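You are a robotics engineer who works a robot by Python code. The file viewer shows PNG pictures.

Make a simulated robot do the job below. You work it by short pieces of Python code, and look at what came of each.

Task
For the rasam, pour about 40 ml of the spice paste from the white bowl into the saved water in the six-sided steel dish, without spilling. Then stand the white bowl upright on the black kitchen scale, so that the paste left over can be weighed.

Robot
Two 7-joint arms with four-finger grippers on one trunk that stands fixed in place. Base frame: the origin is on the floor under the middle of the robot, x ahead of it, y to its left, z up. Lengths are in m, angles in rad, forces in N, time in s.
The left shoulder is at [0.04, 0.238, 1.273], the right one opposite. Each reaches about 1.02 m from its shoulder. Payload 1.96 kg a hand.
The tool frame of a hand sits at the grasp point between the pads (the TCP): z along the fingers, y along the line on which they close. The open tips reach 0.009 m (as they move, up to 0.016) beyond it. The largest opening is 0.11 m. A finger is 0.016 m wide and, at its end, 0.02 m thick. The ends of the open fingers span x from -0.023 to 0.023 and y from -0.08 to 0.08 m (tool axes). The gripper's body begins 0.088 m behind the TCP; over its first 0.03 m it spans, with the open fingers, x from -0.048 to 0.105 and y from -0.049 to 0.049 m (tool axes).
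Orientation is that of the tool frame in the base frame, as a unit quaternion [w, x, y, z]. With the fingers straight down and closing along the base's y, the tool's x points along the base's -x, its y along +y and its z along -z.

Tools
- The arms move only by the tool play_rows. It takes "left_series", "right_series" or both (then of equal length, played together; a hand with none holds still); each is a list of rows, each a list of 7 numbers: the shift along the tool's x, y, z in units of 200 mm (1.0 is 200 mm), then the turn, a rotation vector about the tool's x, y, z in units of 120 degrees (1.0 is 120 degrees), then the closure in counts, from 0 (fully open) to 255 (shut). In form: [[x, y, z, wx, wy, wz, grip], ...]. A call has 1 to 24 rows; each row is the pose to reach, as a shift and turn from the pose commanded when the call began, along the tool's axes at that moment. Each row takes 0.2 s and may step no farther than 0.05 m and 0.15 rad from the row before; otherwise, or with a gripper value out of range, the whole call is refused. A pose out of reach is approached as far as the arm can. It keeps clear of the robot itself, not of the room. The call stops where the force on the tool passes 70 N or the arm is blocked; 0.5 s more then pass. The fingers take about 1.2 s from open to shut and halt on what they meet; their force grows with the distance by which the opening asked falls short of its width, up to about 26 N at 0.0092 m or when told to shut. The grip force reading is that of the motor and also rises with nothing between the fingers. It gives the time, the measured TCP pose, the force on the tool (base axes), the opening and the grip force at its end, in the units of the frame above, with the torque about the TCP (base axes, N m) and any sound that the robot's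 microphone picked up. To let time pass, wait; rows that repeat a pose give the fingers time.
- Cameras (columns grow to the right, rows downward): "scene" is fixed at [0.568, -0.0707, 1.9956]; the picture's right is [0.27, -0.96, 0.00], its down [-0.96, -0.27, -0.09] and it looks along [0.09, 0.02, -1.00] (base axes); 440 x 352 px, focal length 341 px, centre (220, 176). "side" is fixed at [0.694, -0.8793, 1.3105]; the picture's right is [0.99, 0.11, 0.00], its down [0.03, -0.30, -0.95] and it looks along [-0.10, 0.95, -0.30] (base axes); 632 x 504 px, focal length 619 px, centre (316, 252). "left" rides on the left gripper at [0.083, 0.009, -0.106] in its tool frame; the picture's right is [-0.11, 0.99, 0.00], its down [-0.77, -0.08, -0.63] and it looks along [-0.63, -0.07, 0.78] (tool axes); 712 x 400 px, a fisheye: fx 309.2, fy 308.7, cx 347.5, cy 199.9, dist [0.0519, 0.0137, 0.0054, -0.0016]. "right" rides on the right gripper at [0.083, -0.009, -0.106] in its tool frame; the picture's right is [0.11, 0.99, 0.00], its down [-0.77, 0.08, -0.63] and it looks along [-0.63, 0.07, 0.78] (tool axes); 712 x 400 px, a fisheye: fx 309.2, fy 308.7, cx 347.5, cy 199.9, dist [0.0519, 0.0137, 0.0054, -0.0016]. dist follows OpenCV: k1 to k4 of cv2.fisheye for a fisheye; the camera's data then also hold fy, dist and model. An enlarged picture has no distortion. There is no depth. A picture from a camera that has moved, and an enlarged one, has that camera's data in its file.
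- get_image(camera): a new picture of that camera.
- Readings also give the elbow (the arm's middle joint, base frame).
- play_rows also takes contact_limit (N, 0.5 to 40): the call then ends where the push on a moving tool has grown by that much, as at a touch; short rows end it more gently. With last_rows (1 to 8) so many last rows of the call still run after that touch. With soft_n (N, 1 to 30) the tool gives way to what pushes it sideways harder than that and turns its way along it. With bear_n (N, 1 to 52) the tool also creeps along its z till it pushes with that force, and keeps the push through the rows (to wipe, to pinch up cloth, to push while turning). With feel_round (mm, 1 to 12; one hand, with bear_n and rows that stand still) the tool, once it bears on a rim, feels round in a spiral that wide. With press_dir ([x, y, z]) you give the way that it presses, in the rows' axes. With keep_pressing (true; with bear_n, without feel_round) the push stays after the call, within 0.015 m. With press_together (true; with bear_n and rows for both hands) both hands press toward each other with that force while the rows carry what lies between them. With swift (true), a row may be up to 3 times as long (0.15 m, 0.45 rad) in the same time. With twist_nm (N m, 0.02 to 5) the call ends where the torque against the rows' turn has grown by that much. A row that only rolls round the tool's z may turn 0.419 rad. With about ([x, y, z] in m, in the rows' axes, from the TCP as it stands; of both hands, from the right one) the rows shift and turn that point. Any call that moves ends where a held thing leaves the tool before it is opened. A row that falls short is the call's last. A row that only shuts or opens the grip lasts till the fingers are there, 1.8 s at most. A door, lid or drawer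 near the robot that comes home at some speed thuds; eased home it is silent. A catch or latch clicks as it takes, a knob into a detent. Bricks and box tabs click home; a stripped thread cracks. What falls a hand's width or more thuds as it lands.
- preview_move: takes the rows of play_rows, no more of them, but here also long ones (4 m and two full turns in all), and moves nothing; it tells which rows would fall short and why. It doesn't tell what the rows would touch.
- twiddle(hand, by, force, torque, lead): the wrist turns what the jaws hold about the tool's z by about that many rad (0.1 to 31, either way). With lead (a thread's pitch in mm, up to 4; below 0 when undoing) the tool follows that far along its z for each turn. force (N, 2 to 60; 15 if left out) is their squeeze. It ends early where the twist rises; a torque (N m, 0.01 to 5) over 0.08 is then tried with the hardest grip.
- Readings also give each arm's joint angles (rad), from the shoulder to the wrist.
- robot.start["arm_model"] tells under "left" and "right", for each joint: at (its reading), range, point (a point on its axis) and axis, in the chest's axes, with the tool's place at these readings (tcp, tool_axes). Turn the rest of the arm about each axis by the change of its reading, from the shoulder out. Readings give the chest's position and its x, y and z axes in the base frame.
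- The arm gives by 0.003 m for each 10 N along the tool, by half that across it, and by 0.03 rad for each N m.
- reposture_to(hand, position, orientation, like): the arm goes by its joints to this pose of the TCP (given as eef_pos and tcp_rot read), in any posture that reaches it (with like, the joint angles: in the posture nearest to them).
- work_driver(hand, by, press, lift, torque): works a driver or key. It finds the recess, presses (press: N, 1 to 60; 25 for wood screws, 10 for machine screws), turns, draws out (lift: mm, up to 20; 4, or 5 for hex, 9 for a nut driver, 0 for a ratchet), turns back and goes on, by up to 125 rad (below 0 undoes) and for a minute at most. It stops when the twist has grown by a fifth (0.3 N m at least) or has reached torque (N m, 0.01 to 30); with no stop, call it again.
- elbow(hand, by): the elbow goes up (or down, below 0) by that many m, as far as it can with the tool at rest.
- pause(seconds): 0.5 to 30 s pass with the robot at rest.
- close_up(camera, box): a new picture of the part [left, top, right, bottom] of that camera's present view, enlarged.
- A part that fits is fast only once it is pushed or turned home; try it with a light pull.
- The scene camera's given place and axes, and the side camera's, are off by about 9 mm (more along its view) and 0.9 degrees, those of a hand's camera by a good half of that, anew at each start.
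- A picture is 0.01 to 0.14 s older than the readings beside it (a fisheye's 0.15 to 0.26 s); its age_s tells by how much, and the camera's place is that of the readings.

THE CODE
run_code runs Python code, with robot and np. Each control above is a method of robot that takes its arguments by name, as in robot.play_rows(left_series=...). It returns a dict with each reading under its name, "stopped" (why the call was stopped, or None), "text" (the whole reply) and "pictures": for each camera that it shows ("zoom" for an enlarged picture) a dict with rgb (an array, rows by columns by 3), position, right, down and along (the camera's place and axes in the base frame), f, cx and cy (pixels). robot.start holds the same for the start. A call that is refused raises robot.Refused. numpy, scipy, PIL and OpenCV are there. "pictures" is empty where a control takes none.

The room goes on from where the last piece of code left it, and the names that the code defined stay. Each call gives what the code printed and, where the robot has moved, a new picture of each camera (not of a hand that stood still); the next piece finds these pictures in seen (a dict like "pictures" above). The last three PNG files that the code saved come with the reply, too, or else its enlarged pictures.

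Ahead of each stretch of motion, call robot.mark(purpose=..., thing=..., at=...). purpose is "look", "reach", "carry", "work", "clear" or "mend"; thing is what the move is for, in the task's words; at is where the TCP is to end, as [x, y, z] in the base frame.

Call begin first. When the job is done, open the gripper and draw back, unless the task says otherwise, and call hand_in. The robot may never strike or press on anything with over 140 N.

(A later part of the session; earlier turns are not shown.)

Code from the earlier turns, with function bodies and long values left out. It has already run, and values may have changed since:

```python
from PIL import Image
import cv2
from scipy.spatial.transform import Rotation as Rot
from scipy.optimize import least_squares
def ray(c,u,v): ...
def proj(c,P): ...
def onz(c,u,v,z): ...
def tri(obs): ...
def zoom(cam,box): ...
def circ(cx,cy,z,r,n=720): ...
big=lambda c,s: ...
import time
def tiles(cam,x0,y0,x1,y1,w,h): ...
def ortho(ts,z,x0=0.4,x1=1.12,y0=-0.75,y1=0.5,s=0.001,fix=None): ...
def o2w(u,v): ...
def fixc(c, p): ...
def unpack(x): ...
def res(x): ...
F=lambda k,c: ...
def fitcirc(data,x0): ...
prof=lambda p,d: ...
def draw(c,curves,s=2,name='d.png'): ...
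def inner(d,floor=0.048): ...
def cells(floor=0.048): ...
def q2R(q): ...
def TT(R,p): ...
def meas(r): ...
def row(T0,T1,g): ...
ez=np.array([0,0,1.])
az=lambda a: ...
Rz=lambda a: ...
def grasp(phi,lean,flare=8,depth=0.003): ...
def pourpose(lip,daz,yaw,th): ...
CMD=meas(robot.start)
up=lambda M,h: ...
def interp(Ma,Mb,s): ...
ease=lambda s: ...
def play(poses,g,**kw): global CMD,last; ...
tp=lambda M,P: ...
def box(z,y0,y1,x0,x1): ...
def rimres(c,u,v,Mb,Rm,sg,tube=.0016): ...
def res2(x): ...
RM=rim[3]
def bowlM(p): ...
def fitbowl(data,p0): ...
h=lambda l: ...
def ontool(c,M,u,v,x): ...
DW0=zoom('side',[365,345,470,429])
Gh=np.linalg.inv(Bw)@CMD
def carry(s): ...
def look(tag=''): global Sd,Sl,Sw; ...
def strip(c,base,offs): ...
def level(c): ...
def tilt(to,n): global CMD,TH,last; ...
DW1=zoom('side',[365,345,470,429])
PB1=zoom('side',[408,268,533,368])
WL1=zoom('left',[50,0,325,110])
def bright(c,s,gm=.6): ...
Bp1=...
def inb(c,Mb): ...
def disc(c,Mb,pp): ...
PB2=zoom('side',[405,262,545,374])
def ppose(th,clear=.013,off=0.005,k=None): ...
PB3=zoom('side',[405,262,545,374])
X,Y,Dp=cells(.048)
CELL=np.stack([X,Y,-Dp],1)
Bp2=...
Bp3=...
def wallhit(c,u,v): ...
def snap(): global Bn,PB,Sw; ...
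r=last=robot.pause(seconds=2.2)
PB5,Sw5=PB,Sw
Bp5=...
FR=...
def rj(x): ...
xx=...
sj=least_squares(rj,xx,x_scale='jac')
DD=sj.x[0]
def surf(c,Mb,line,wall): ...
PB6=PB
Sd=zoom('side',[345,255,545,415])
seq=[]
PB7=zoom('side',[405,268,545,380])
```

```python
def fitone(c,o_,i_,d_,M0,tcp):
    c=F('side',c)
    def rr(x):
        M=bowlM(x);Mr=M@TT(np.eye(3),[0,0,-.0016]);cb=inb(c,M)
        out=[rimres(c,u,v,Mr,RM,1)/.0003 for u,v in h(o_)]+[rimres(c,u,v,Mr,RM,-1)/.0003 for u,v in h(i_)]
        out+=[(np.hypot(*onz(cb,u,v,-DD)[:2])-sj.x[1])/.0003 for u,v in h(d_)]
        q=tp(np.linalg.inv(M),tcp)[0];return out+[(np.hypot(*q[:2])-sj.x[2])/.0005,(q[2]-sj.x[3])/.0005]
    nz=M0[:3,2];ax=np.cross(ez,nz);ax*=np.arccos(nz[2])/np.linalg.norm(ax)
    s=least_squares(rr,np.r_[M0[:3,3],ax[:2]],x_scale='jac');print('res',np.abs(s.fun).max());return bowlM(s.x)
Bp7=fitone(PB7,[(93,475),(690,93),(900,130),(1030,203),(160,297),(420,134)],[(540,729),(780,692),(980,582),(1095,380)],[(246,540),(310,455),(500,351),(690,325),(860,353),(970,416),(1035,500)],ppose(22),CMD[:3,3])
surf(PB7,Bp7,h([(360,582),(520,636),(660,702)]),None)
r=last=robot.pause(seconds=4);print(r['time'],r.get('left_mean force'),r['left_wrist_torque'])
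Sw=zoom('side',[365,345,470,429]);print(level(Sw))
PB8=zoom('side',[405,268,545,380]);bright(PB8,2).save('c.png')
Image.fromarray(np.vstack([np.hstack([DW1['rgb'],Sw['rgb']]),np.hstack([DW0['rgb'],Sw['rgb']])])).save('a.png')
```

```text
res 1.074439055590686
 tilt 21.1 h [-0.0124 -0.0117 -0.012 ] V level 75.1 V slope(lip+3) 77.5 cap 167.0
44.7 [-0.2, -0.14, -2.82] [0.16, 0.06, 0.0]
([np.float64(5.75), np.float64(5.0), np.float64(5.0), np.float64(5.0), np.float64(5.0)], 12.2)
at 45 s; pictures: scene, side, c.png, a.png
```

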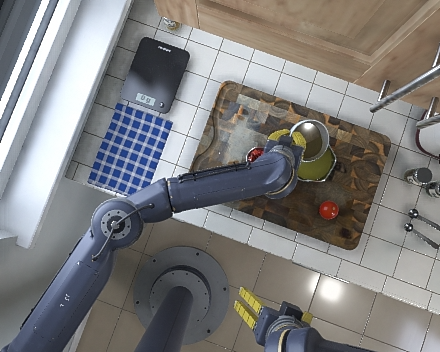

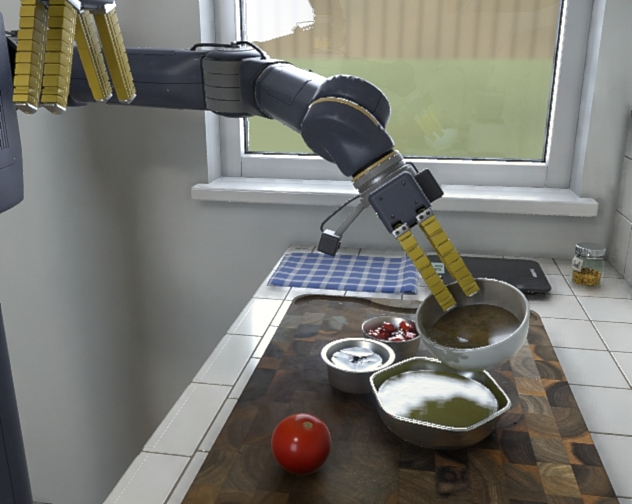

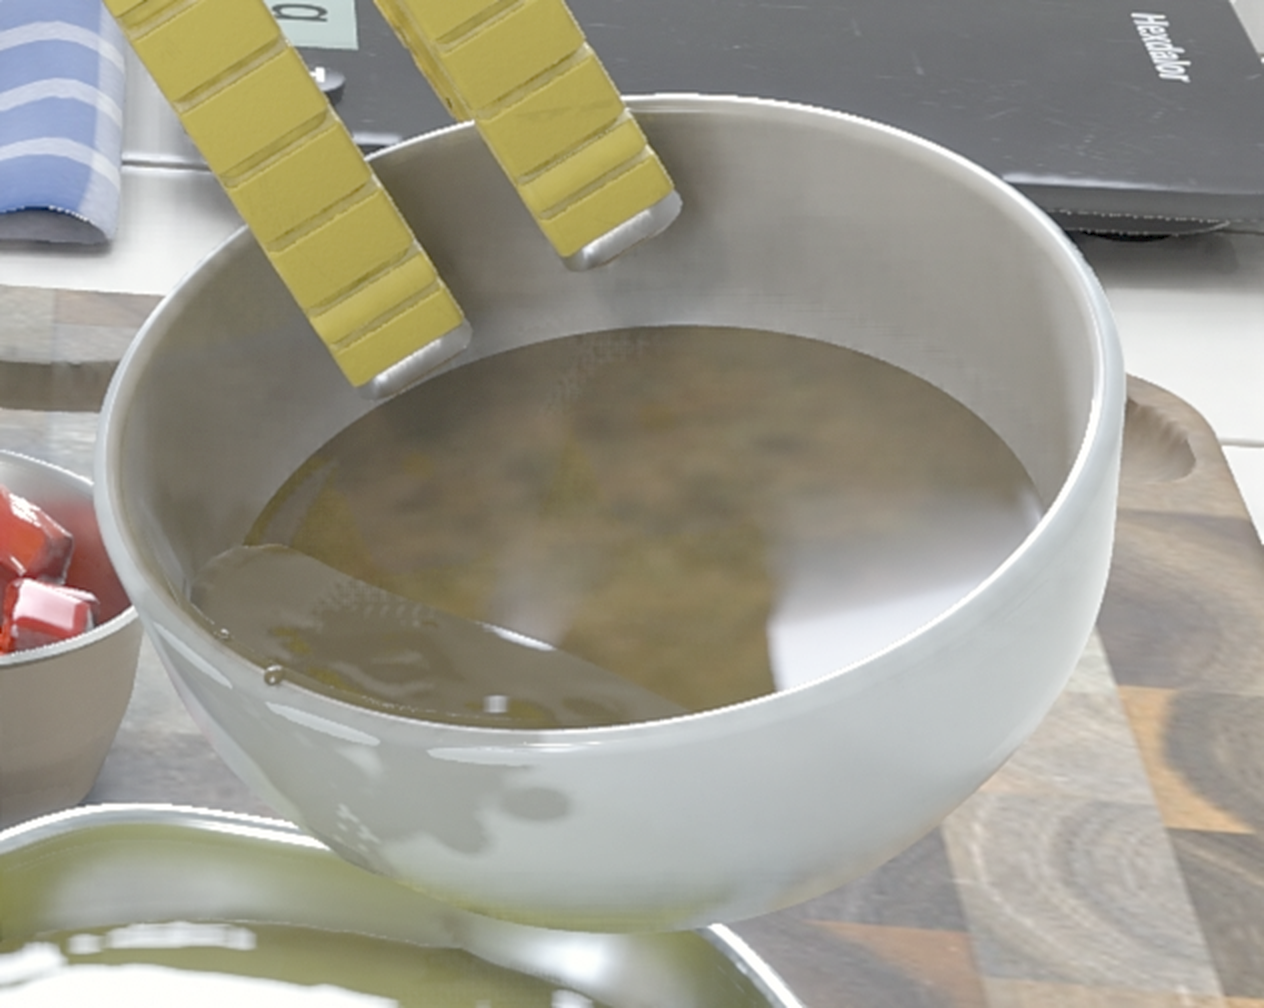

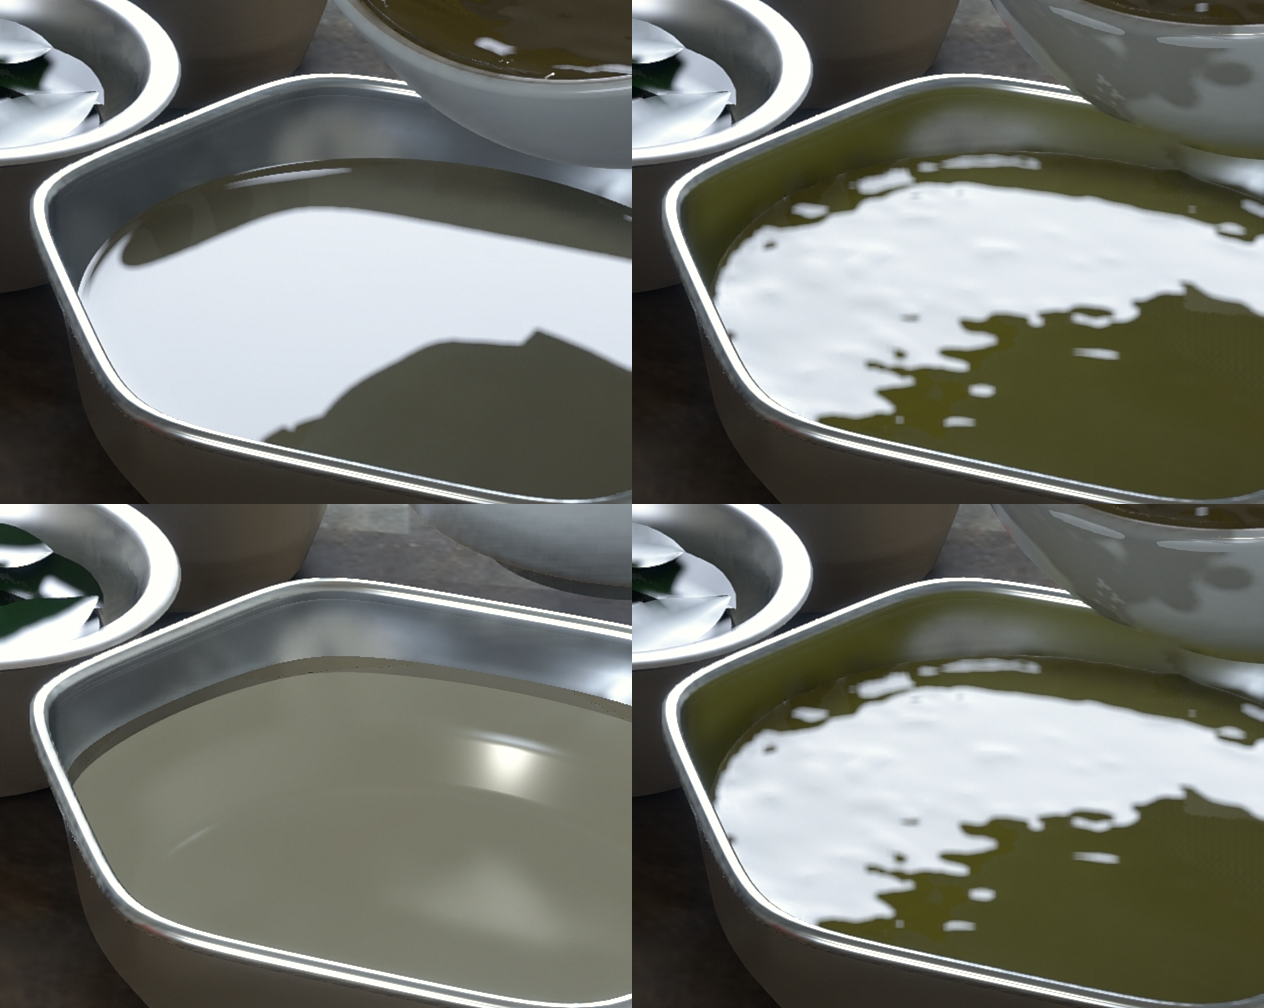

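```python
def wallpts(c,k,Mb,pp):
    cb=inb(F(k,c),Mb);Wl=tp(Mb,[wallhit(cb,u,v) for u,v in pp]);return rel(Mb,Wl)
def rel(Mb,Wl):
    Rr=tp(Mb,circ(0,0,-.0016,RM));lip=Rr[Rr[:,2].argmin()]+ez*.0016;d=Mb[:3,2]*[1,1,0];d/=np.linalg.norm(d)
    return (np.c_[-(Wl-lip)@d,(Wl-lip)@np.cross(ez,d),Wl[:,2]-lip[2]]*1000).round(1).tolist()
def linepts(c,k,Mb,pp):
    cb=inb(F(k,c),Mb);return rel(Mb,tp(Mb,[onz(cb,u,v,-DD) for u,v in pp]))
B14=fitone(Sd,[(437,420),(855,131),(1050,179),(500,277)],[(750,612),(950,566),(1100,440),(600,593)],[(580,412),(760,302),(875,291),(1000,317),(1100,415)],ppose(26),(ppose(26)@Gh)[:3,3])
l=h([(640,445),(740,486),(840,526),(930,562)]);surf(Sd,B14,l,None);print(linepts(Sd,'side',B14,l),wallpts(Sd,'side',B14,h([(575,416),(530,432),(495,470)])))
l=h([(600,470),(740,531),(850,576)]);surf(Sd,Bp7,l,None);print(linepts(Sd,'side',Bp7,l),wallpts(Sd,'side',Bp7,h([(545,461),(520,474),(508,492)])))
print(linepts(PB7,'side',Bp7,h([(360,582),(520,636),(660,702)])),wallpts(PB7,'side',Bp7,h([(246,545),(215,560),(192,595)])))
Sc8=zoom('scene',[280,112,353,170]);bright(Sc8,3).save('a.png')
PL8=zoom('left',[155,60,325,230]);bright(PL8,2).save('b.png')
WL8=zoom('left',[90,0,345,110]);Image.fromarray(np.hstack([np.array(bright(WL1,1)),np.array(bright(WL8,1))])).save('c.png')
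```

```text
res 1.1447360709115202
 tilt 25.8 h [-0.0042 -0.0041 -0.004  -0.0039] V level 99.8 V slope(lip+3) 106.8 cap 130.9
[[58.0, -33.4, -4.2], [58.1, -11.4, -4.1], [58.4, 9.5, -4.0], [58.6, 27.5, -3.9]] [[57.6, -48.0, -3.6], [45.3, -47.9, -3.2], [29.6, -42.2, -4.0]]
 tilt 21.1 h [-0.0119 -0.012  -0.0119] V level 75.6 V slope(lip+3) 78.2 cap 167.0
[[50.0, -36.0, -11.9], [49.6, -5.0, -12.0], [49.8, 17.5, -11.9]] [[45.9, -45.0, -12.1], [36.4, -42.8, -11.1], [28.6, -38.8, -10.8]]
[[48.8, -28.0, -12.4], [50.5, -5.2, -11.7], [49.6, 15.8, -12.0]] [[47.2, -44.7, -12.9], [39.5, -43.2, -12.2], [29.6, -38.4, -12.2]]
at 45 s; pictures: a.png, b.png, c.png
```

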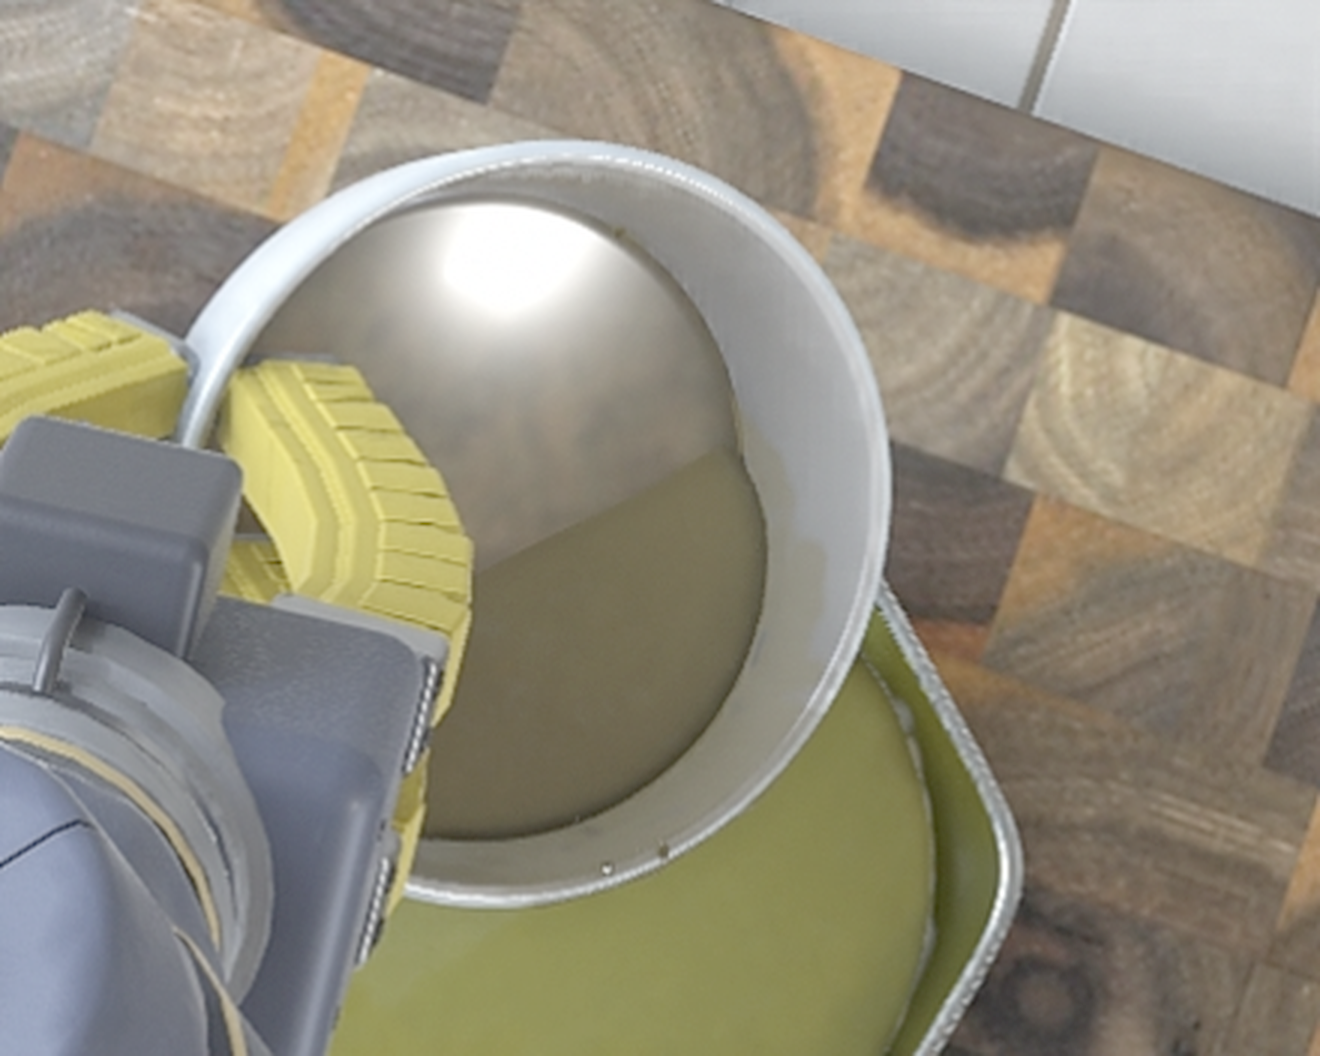

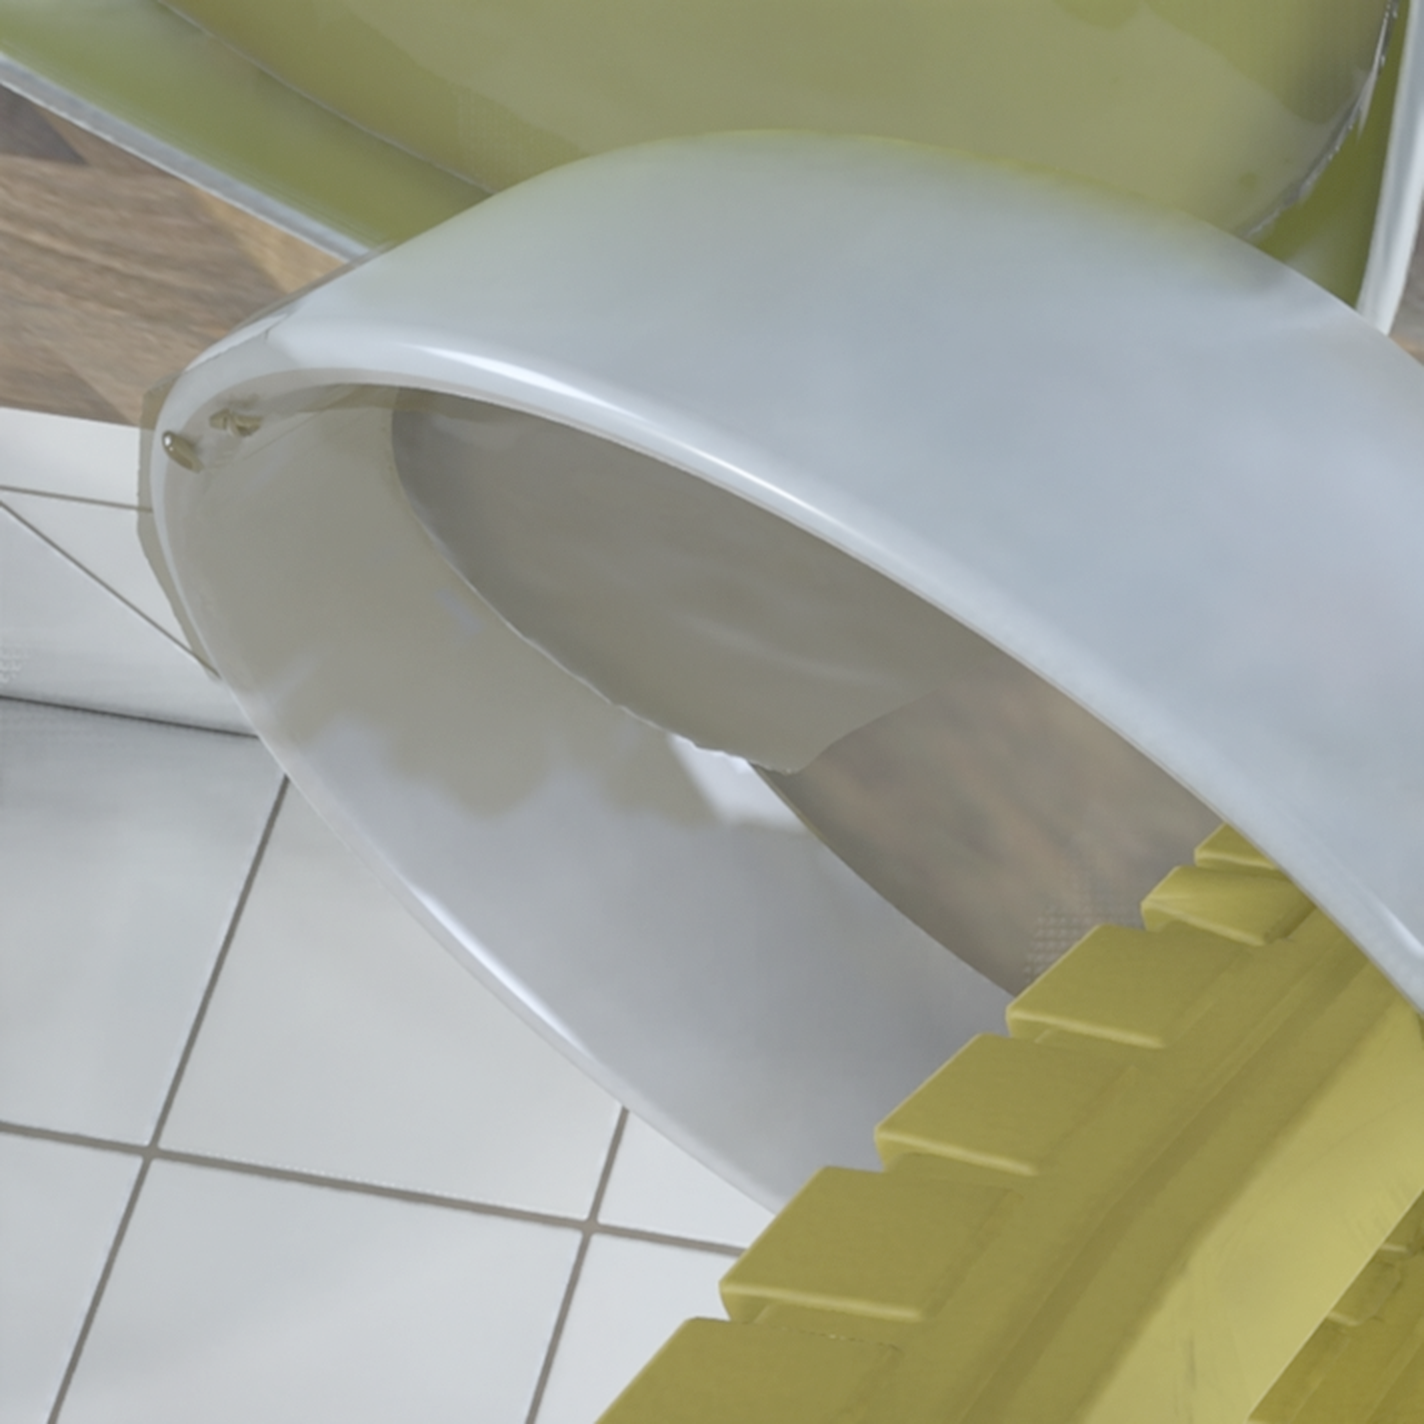

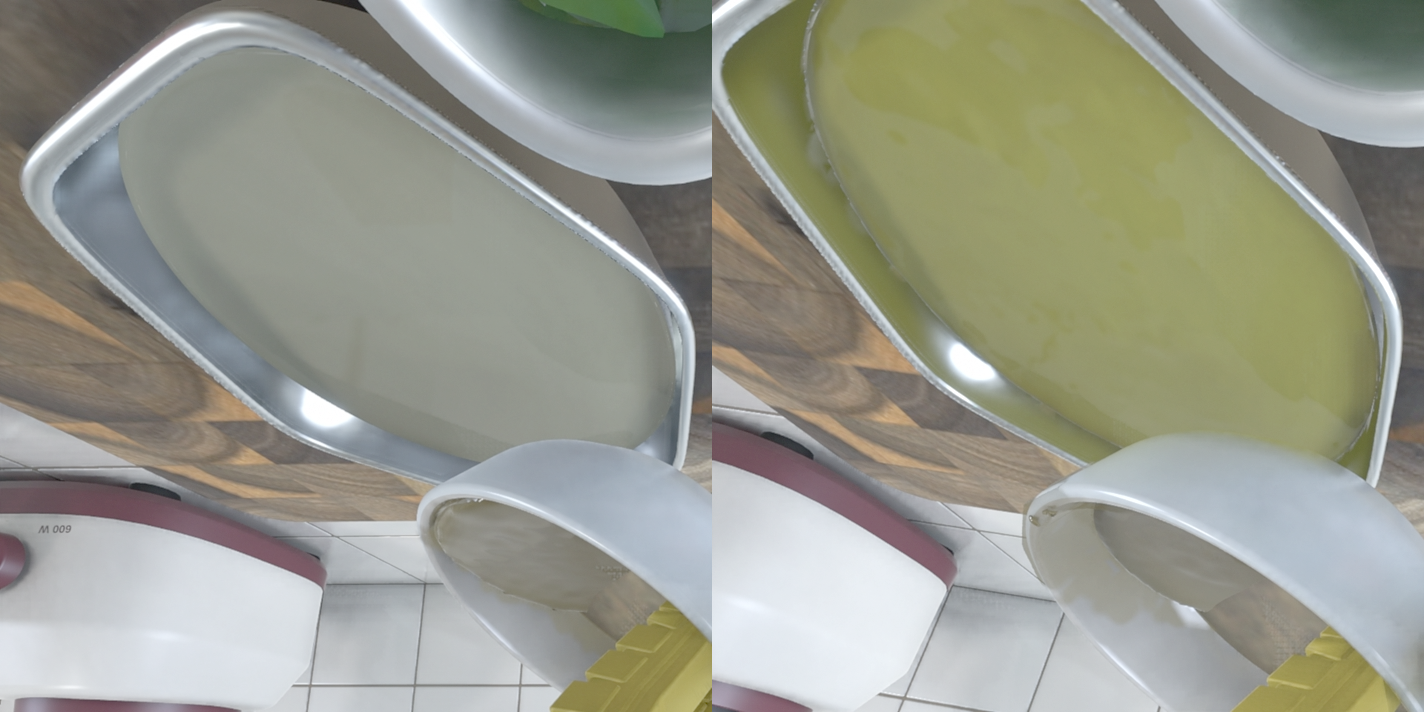

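```python
X,Y,Dp=cells(.044);CELL=np.stack([X,Y,-Dp],1)
print('V disc',np.clip((Dp-DD)/.001+.5,0,1).sum()/1000)
surf(Sd,B14,h([(640,445),(740,486),(840,526),(930,562)]),None)
for i,(t,f) in enumerate(FR.items()):
    print(t,end='');surf(f[0],bowlM(sj.x[4+5*i:9+5*i]),h(f[4]),h(f[5]))
print(37,end='');surf(PB6,bowlM(sj.x[-5:]),h([(425,672),(560,731),(700,803)]),None)
surf(PB7,Bp7,h([(360,582),(520,636),(660,702)]),None)
r=tilt(54,13)
PB9=zoom('side',[400,258,545,374]);Sd=zoom('side',[345,255,545,415]);bright(PB9,2).save('b.png');big(Sd,1).save('a.png')
```

```text
V disc 86.88971975674696
 tilt 25.8 h [-0.0042 -0.0041 -0.004  -0.0039] V level 85.9 V slope(lip+3) 94.4 cap 116.3
18 tilt 33.2 h [0.0026 0.0025 0.0027] V level 88.9 V slope(lip+3) 89.4 cap 72.2
20 tilt 39.0 h [0.0082 0.0084 0.0084] V level 96.9 V slope(lip+3) 89.9 cap 49.4
25 tilt 44.1 h [0.0088 0.0087 0.0091] V level 77.8 V slope(lip+3) 71.3 cap 34.6
31 tilt 46.1 h [0.008  0.0083 0.0087] V level 67.9 V slope(lip+3) 62.4 cap 29.9
37 tilt 46.1 h [0.0072 0.0077 0.0074] V level 63.4 V slope(lip+3) 58.9 cap 29.9
 tilt 21.1 h [-0.0124 -0.0117 -0.012 ] V level 61.2 V slope(lip+3) 68.5 cap 152.4
47.7 None [-1.3, 0.3, -3.6] [0.11, 0.03, 0.03] 0.0028
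at 48 s; pictures: scene, left, side, b.png, a.png
```

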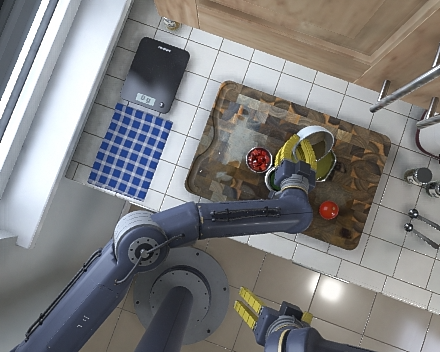

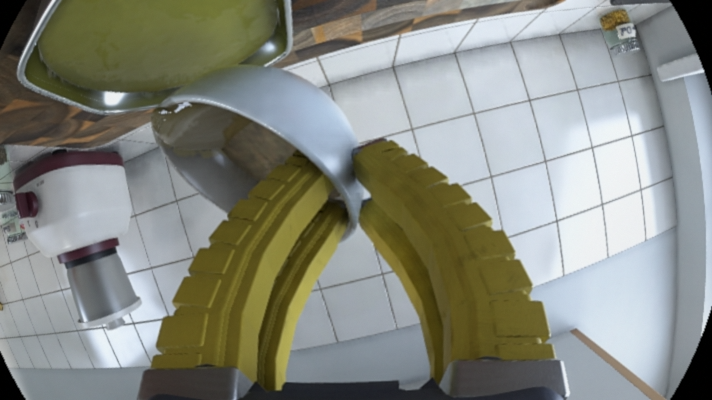

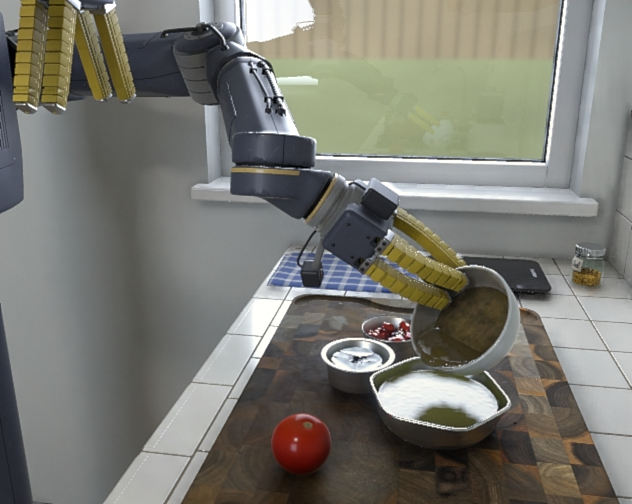

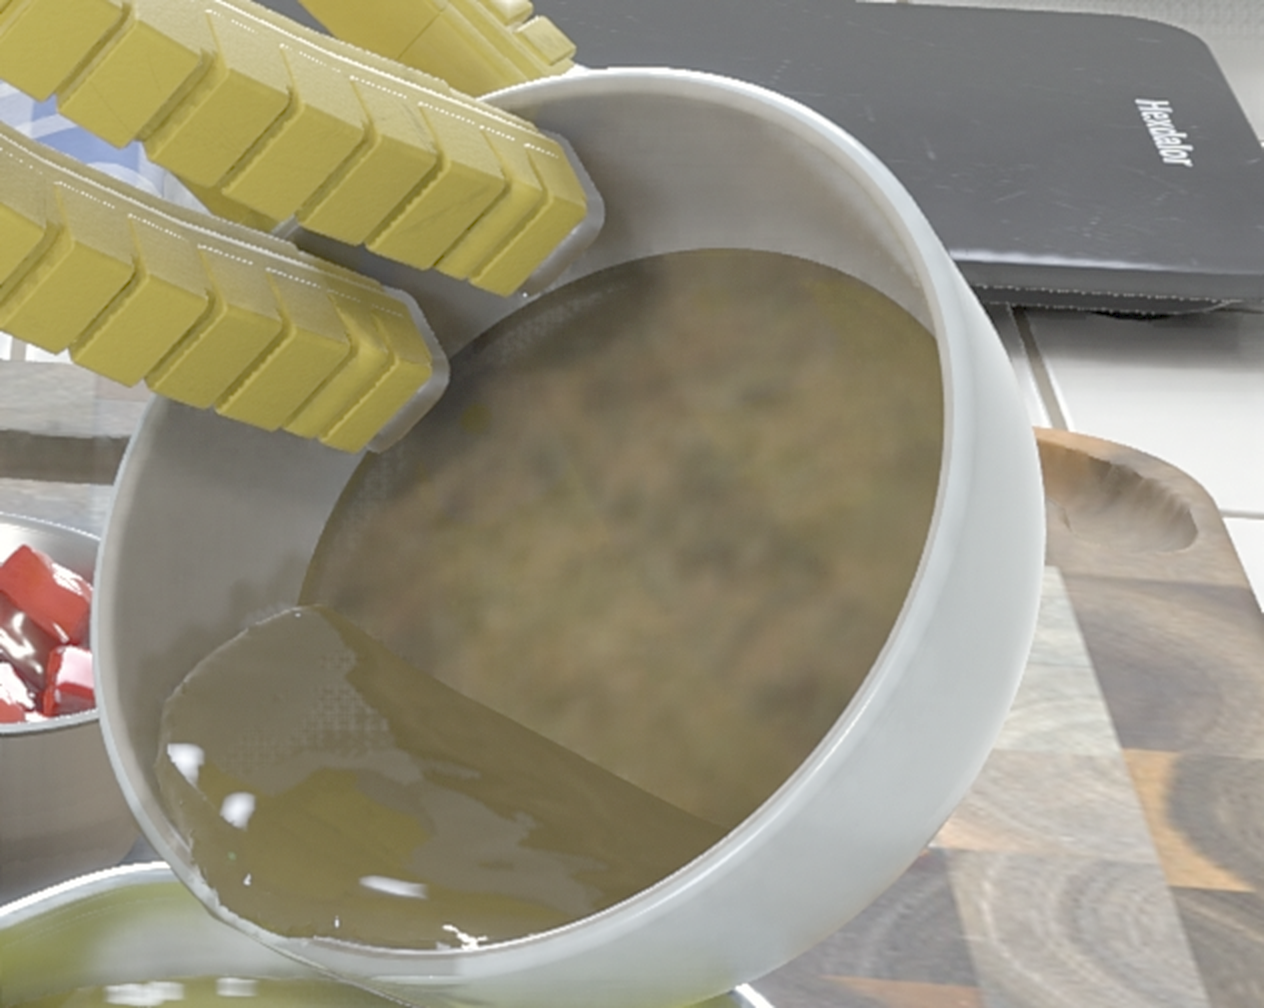

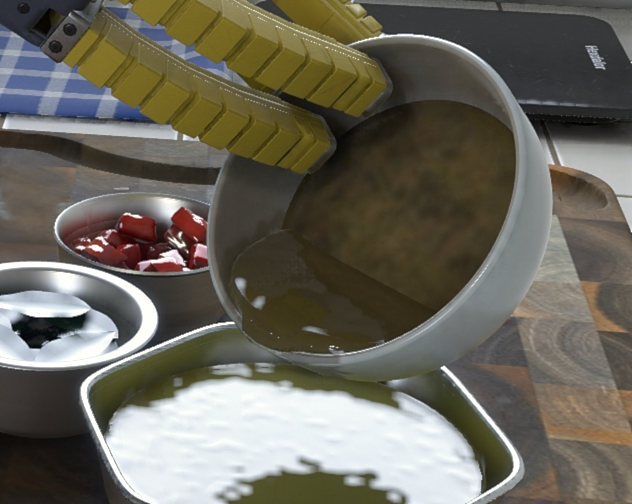

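```python
Bp9=fitone(PB9,[(91,630),(640,67),(840,127),(940,240),(130,440)],[(430,951),(680,868),(870,672),(944,410)],[(301,600),(335,500),(500,322),(720,248),(850,278),(930,334)],ppose(54),CMD[:3,3])
l9=h([(440,682),(570,750),(700,819)]);surf(PB9,Bp9,l9,None);print(linepts(PB9,'side',Bp9,l9),wallpts(PB9,'side',Bp9,h([(290,610),(220,648),(170,700)])))
def snap(Bn,target):
    global PB,Sw
    PB=zoom('side',[400,258,545,374]);Sw=zoom('side',[365,345,470,429])
    Image.fromarray(np.hstack([DW1['rgb'],Sw['rgb']])).save('a.png')
    im=np.array(bright(PB,2));c=F('side',PB);zz=np.sort(tp(Bn,CELL)[:,2])
    ring=tp(Bn,circ(0,0,-DD,.0486,2000))
    for V in (target-10,target,target+10,target+20):
        z=zz[V*1000];i=np.where(np.diff(np.sign(ring[:,2]-z))!=0)[0]
        if len(i)==2:
            uv=proj(c,[ring[i[0]]*(1-s)+ring[i[1]]*s for s in np.linspace(0,1,30)])*2
            for u,v in uv:cv2.circle(im,(int(u),int(v)),1,(255,0,0) if V==target else (0,0,255),-1)
            u,v=uv[uv[:,0].argmin()];cv2.putText(im,str(V),(int(u)-30,int(v)),0,.5,(255,0,0),1)
    for u,v in proj(c,tp(Bn,circ(0,0,-.0016,RM,100)))*2:cv2.circle(im,(int(u),int(v)),1,(255,0,0),-1)
    Image.fromarray(im).save('b.png')
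```

```text
res 1.650626425867922
 tilt 50.3 h [0.0104 0.0105 0.0106] V level 64.9 V slope(lip+3) 57.5 cap 21.3
[[45.7, -18.4, 10.4], [45.9, 4.2, 10.5], [45.9, 25.7, 10.6]] [[43.9, -44.3, 10.3], [31.2, -42.9, 8.6], [18.8, -37.7, 6.5]]
at 48 s; pictures: none, as the robot has not moved
```

```python
Gp=np.linalg.inv(meas(last))@Bp9
r=tilt(56,8)
snap(meas(last)@Gp,49)
```

```text
49.9 None [-0.5, 0.4, -3.1] [0.14, 0.06, 0.02] 0.0028
at 50 s; pictures: scene, side, a.png, b.png
```

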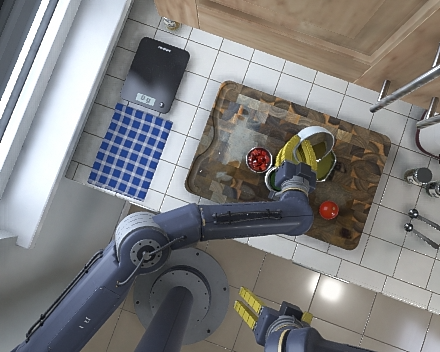

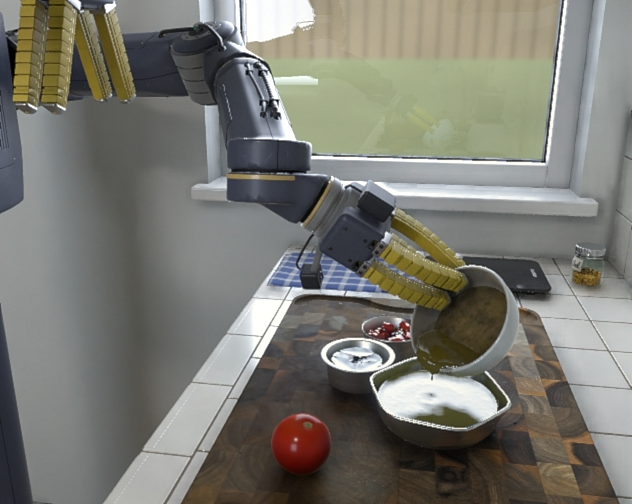

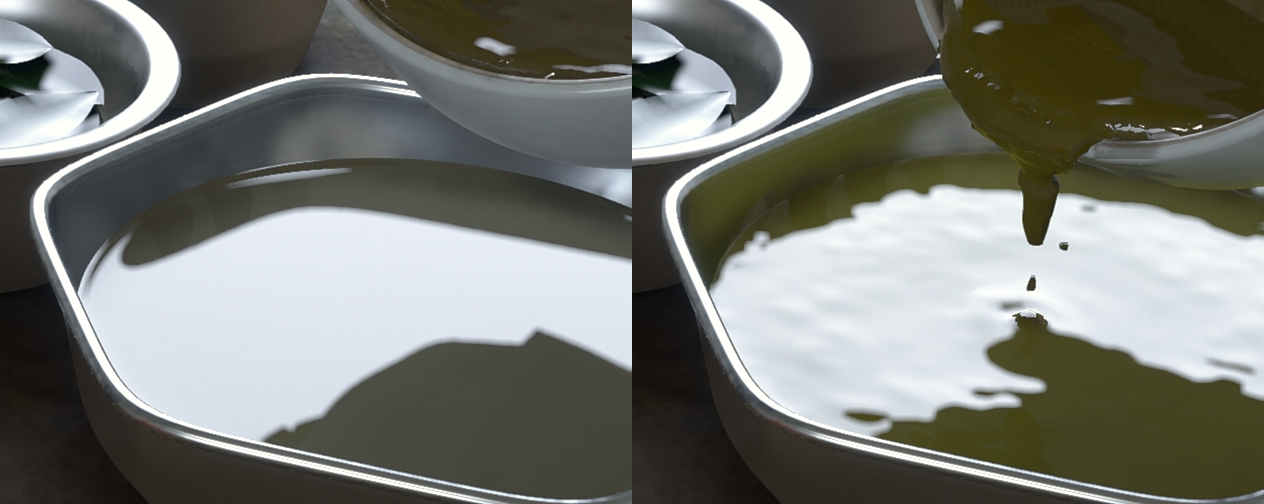

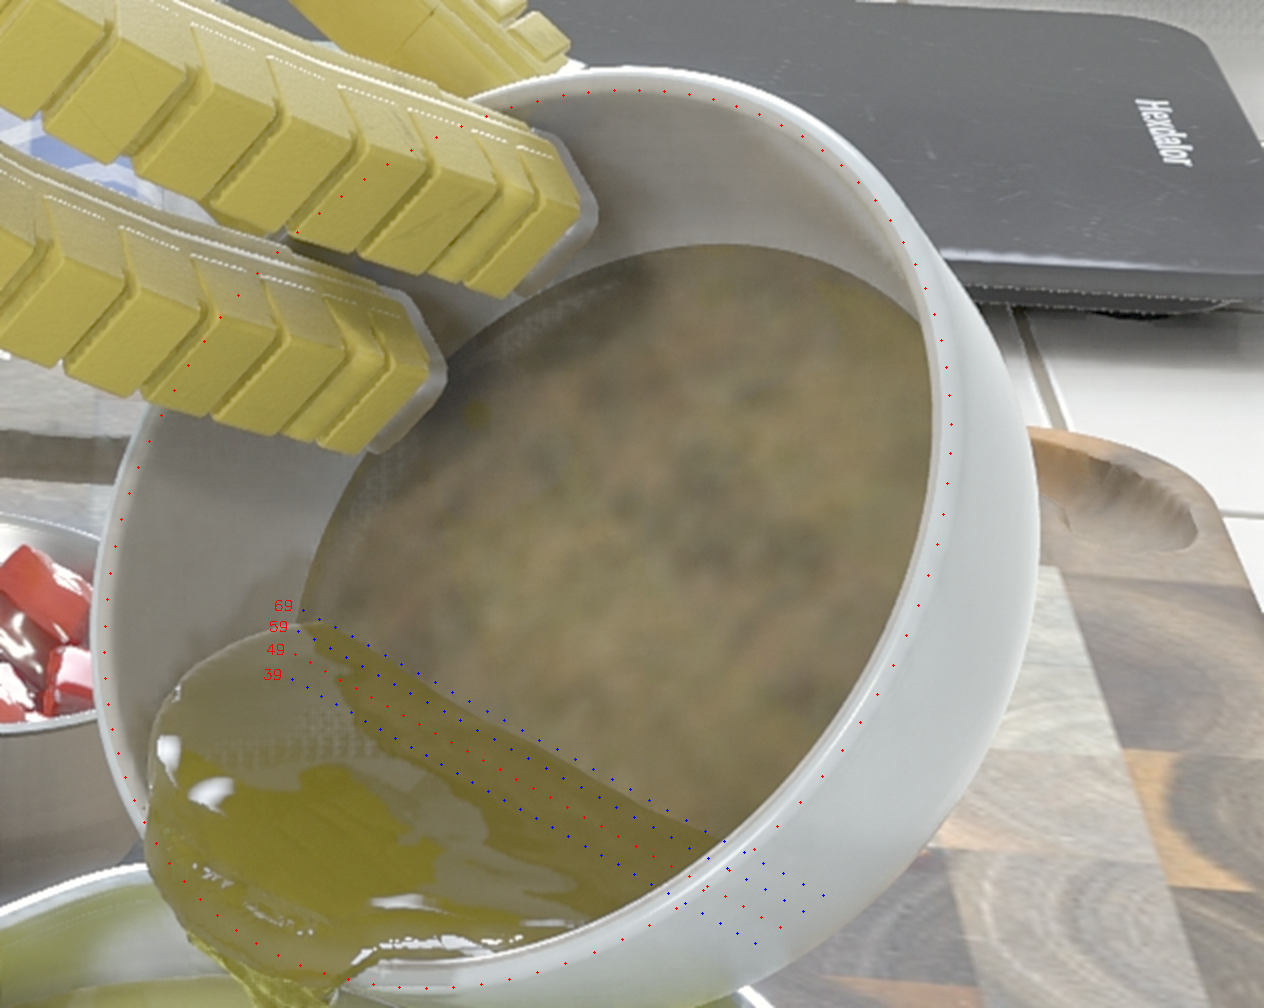

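```python
PB10=PB
Bp10=fitone(PB10,[(90,640),(630,65),(820,118),(920,222),(125,455)],[(420,961),(660,886),(860,675),(933,410)],[(299,615),(335,500),(500,318),(720,244),(840,270),(915,317)],ppose(56),CMD[:3,3])
l=h([(440,686),(570,762),(700,833)]);surf(PB10,Bp10,l,None);print(linepts(PB10,'side',Bp10,l),wallpts(PB10,'side',Bp10,h([(270,630),(220,652),(170,698)])))
```

```text
res 1.9847370063989096
 tilt 51.9 h [0.0113 0.0109 0.0109] V level 62.8 V slope(lip+3) 55.0 cap 18.7
[[45.1, -17.8, 11.3], [44.9, 5.5, 10.9], [44.9, 27.2, 10.9]] [[39.5, -43.2, 10.0], [30.6, -42.3, 9.3], [19.0, -37.9, 7.6]]
at 50 s; pictures: none, as the robot has not moved
```

```python
r=last=robot.pause(seconds=3);print(r['time'],r.get('left_mean force'))
snap(Bp10,49)
```

```text
55.4 [0.03, -0.01, -2.64]
at 56 s; pictures: scene, side, a.png, b.png
```

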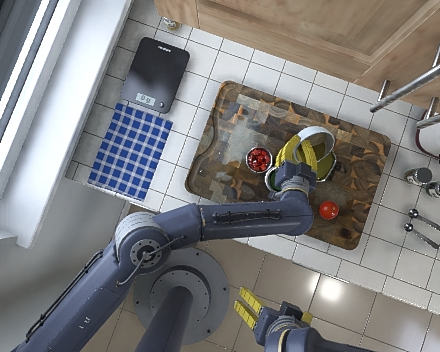

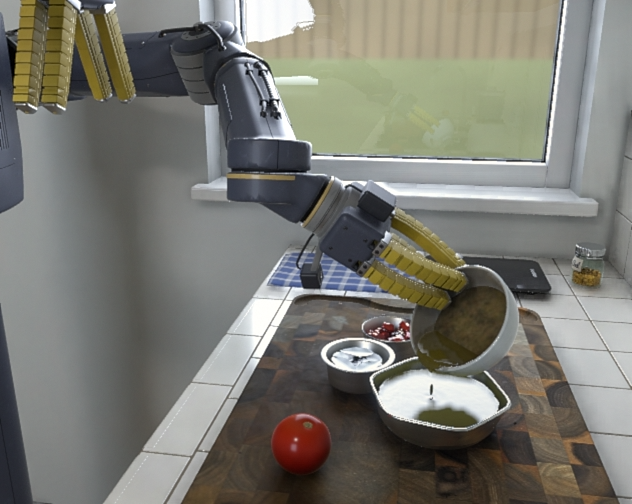

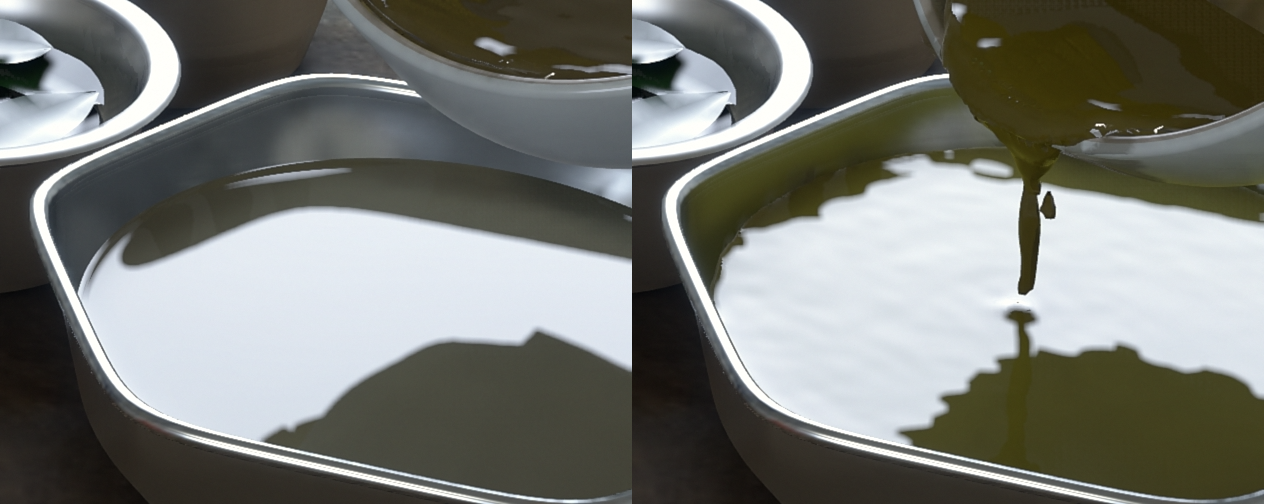

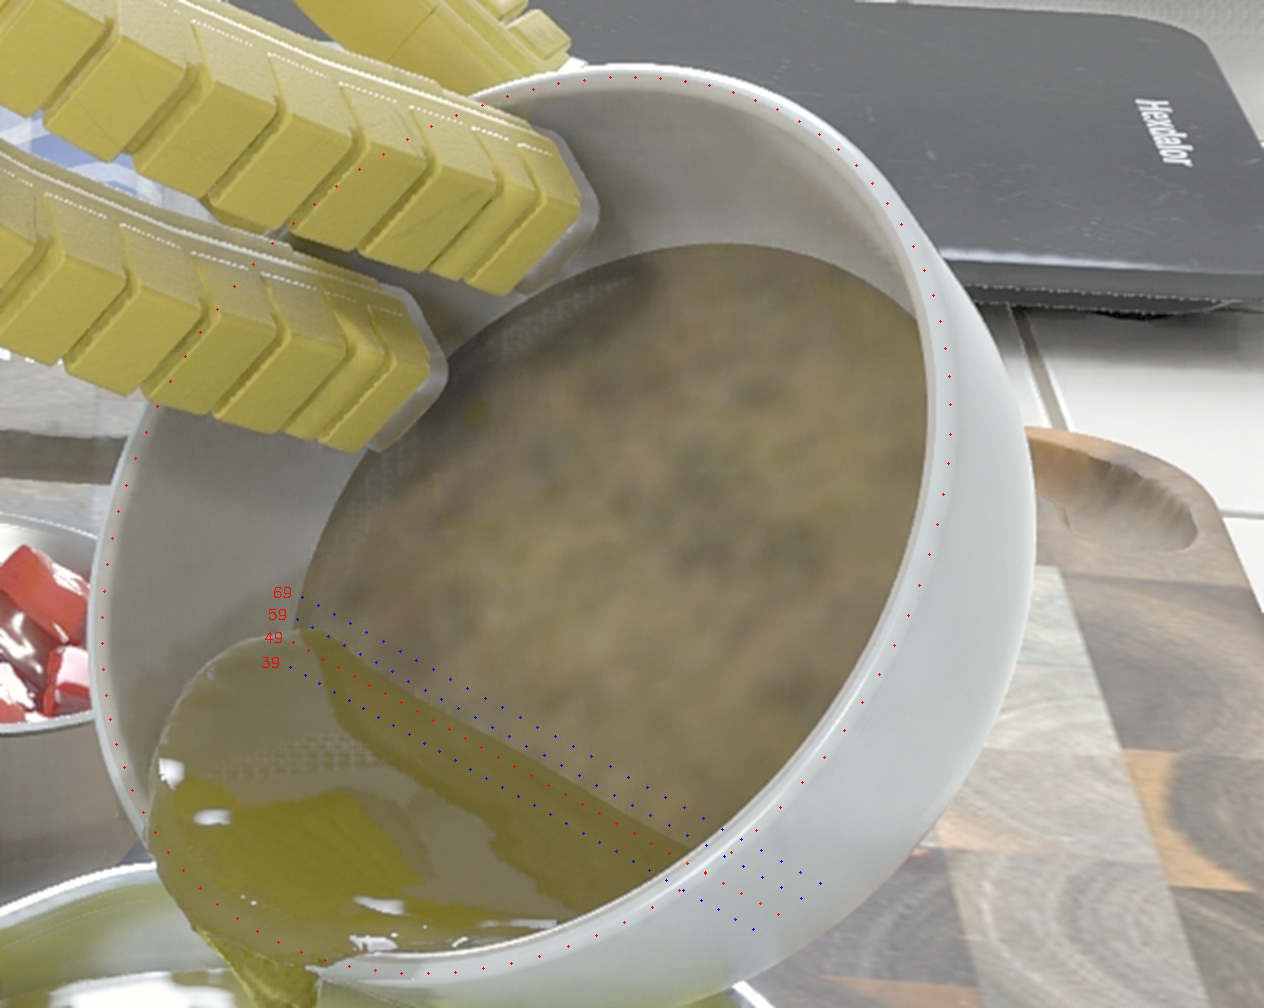

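```python
r=last=robot.pause(seconds=1.6);print(r['time'],r.get('left_mean force'))
if r['time']<58.5:
    r=robot.pause(seconds=max(.5,59-r['time']));print(r['time'],r.get('left_mean force'))
PB11=zoom('side',[400,258,545,374])
r=tilt(22,10)
Sd=zoom('side',[345,255,545,415]);big(Sd,1).save('b.png')
time.sleep(2);zoom('side',[365,345,470,429]);time.sleep(2)
SwA=seq[-1];Sw=zoom('side',[365,345,470,429]);print(level(Sw))
PB12=zoom('side',[405,268,545,380]);bright(PB12,2).save('c.png')
Image.fromarray(np.vstack([np.hstack([DW1['rgb'],Sw['rgb']]),np.hstack([SwA['rgb'],np.array(bright(PB11,1))])])).save('a.png')
```

```text
59.5 [-0.03, 0.06, -2.57]
61.8 None [0.4, -0.1, -2.7] [0.13, 0.04, 0.0] 0.0034
([np.float64(10.25), np.float64(9.75), np.float64(12.0), np.float64(10.75), np.float64(11.0)], 26.3)
at 63 s; pictures: scene, left, side, b.png, c.png, a.png
```

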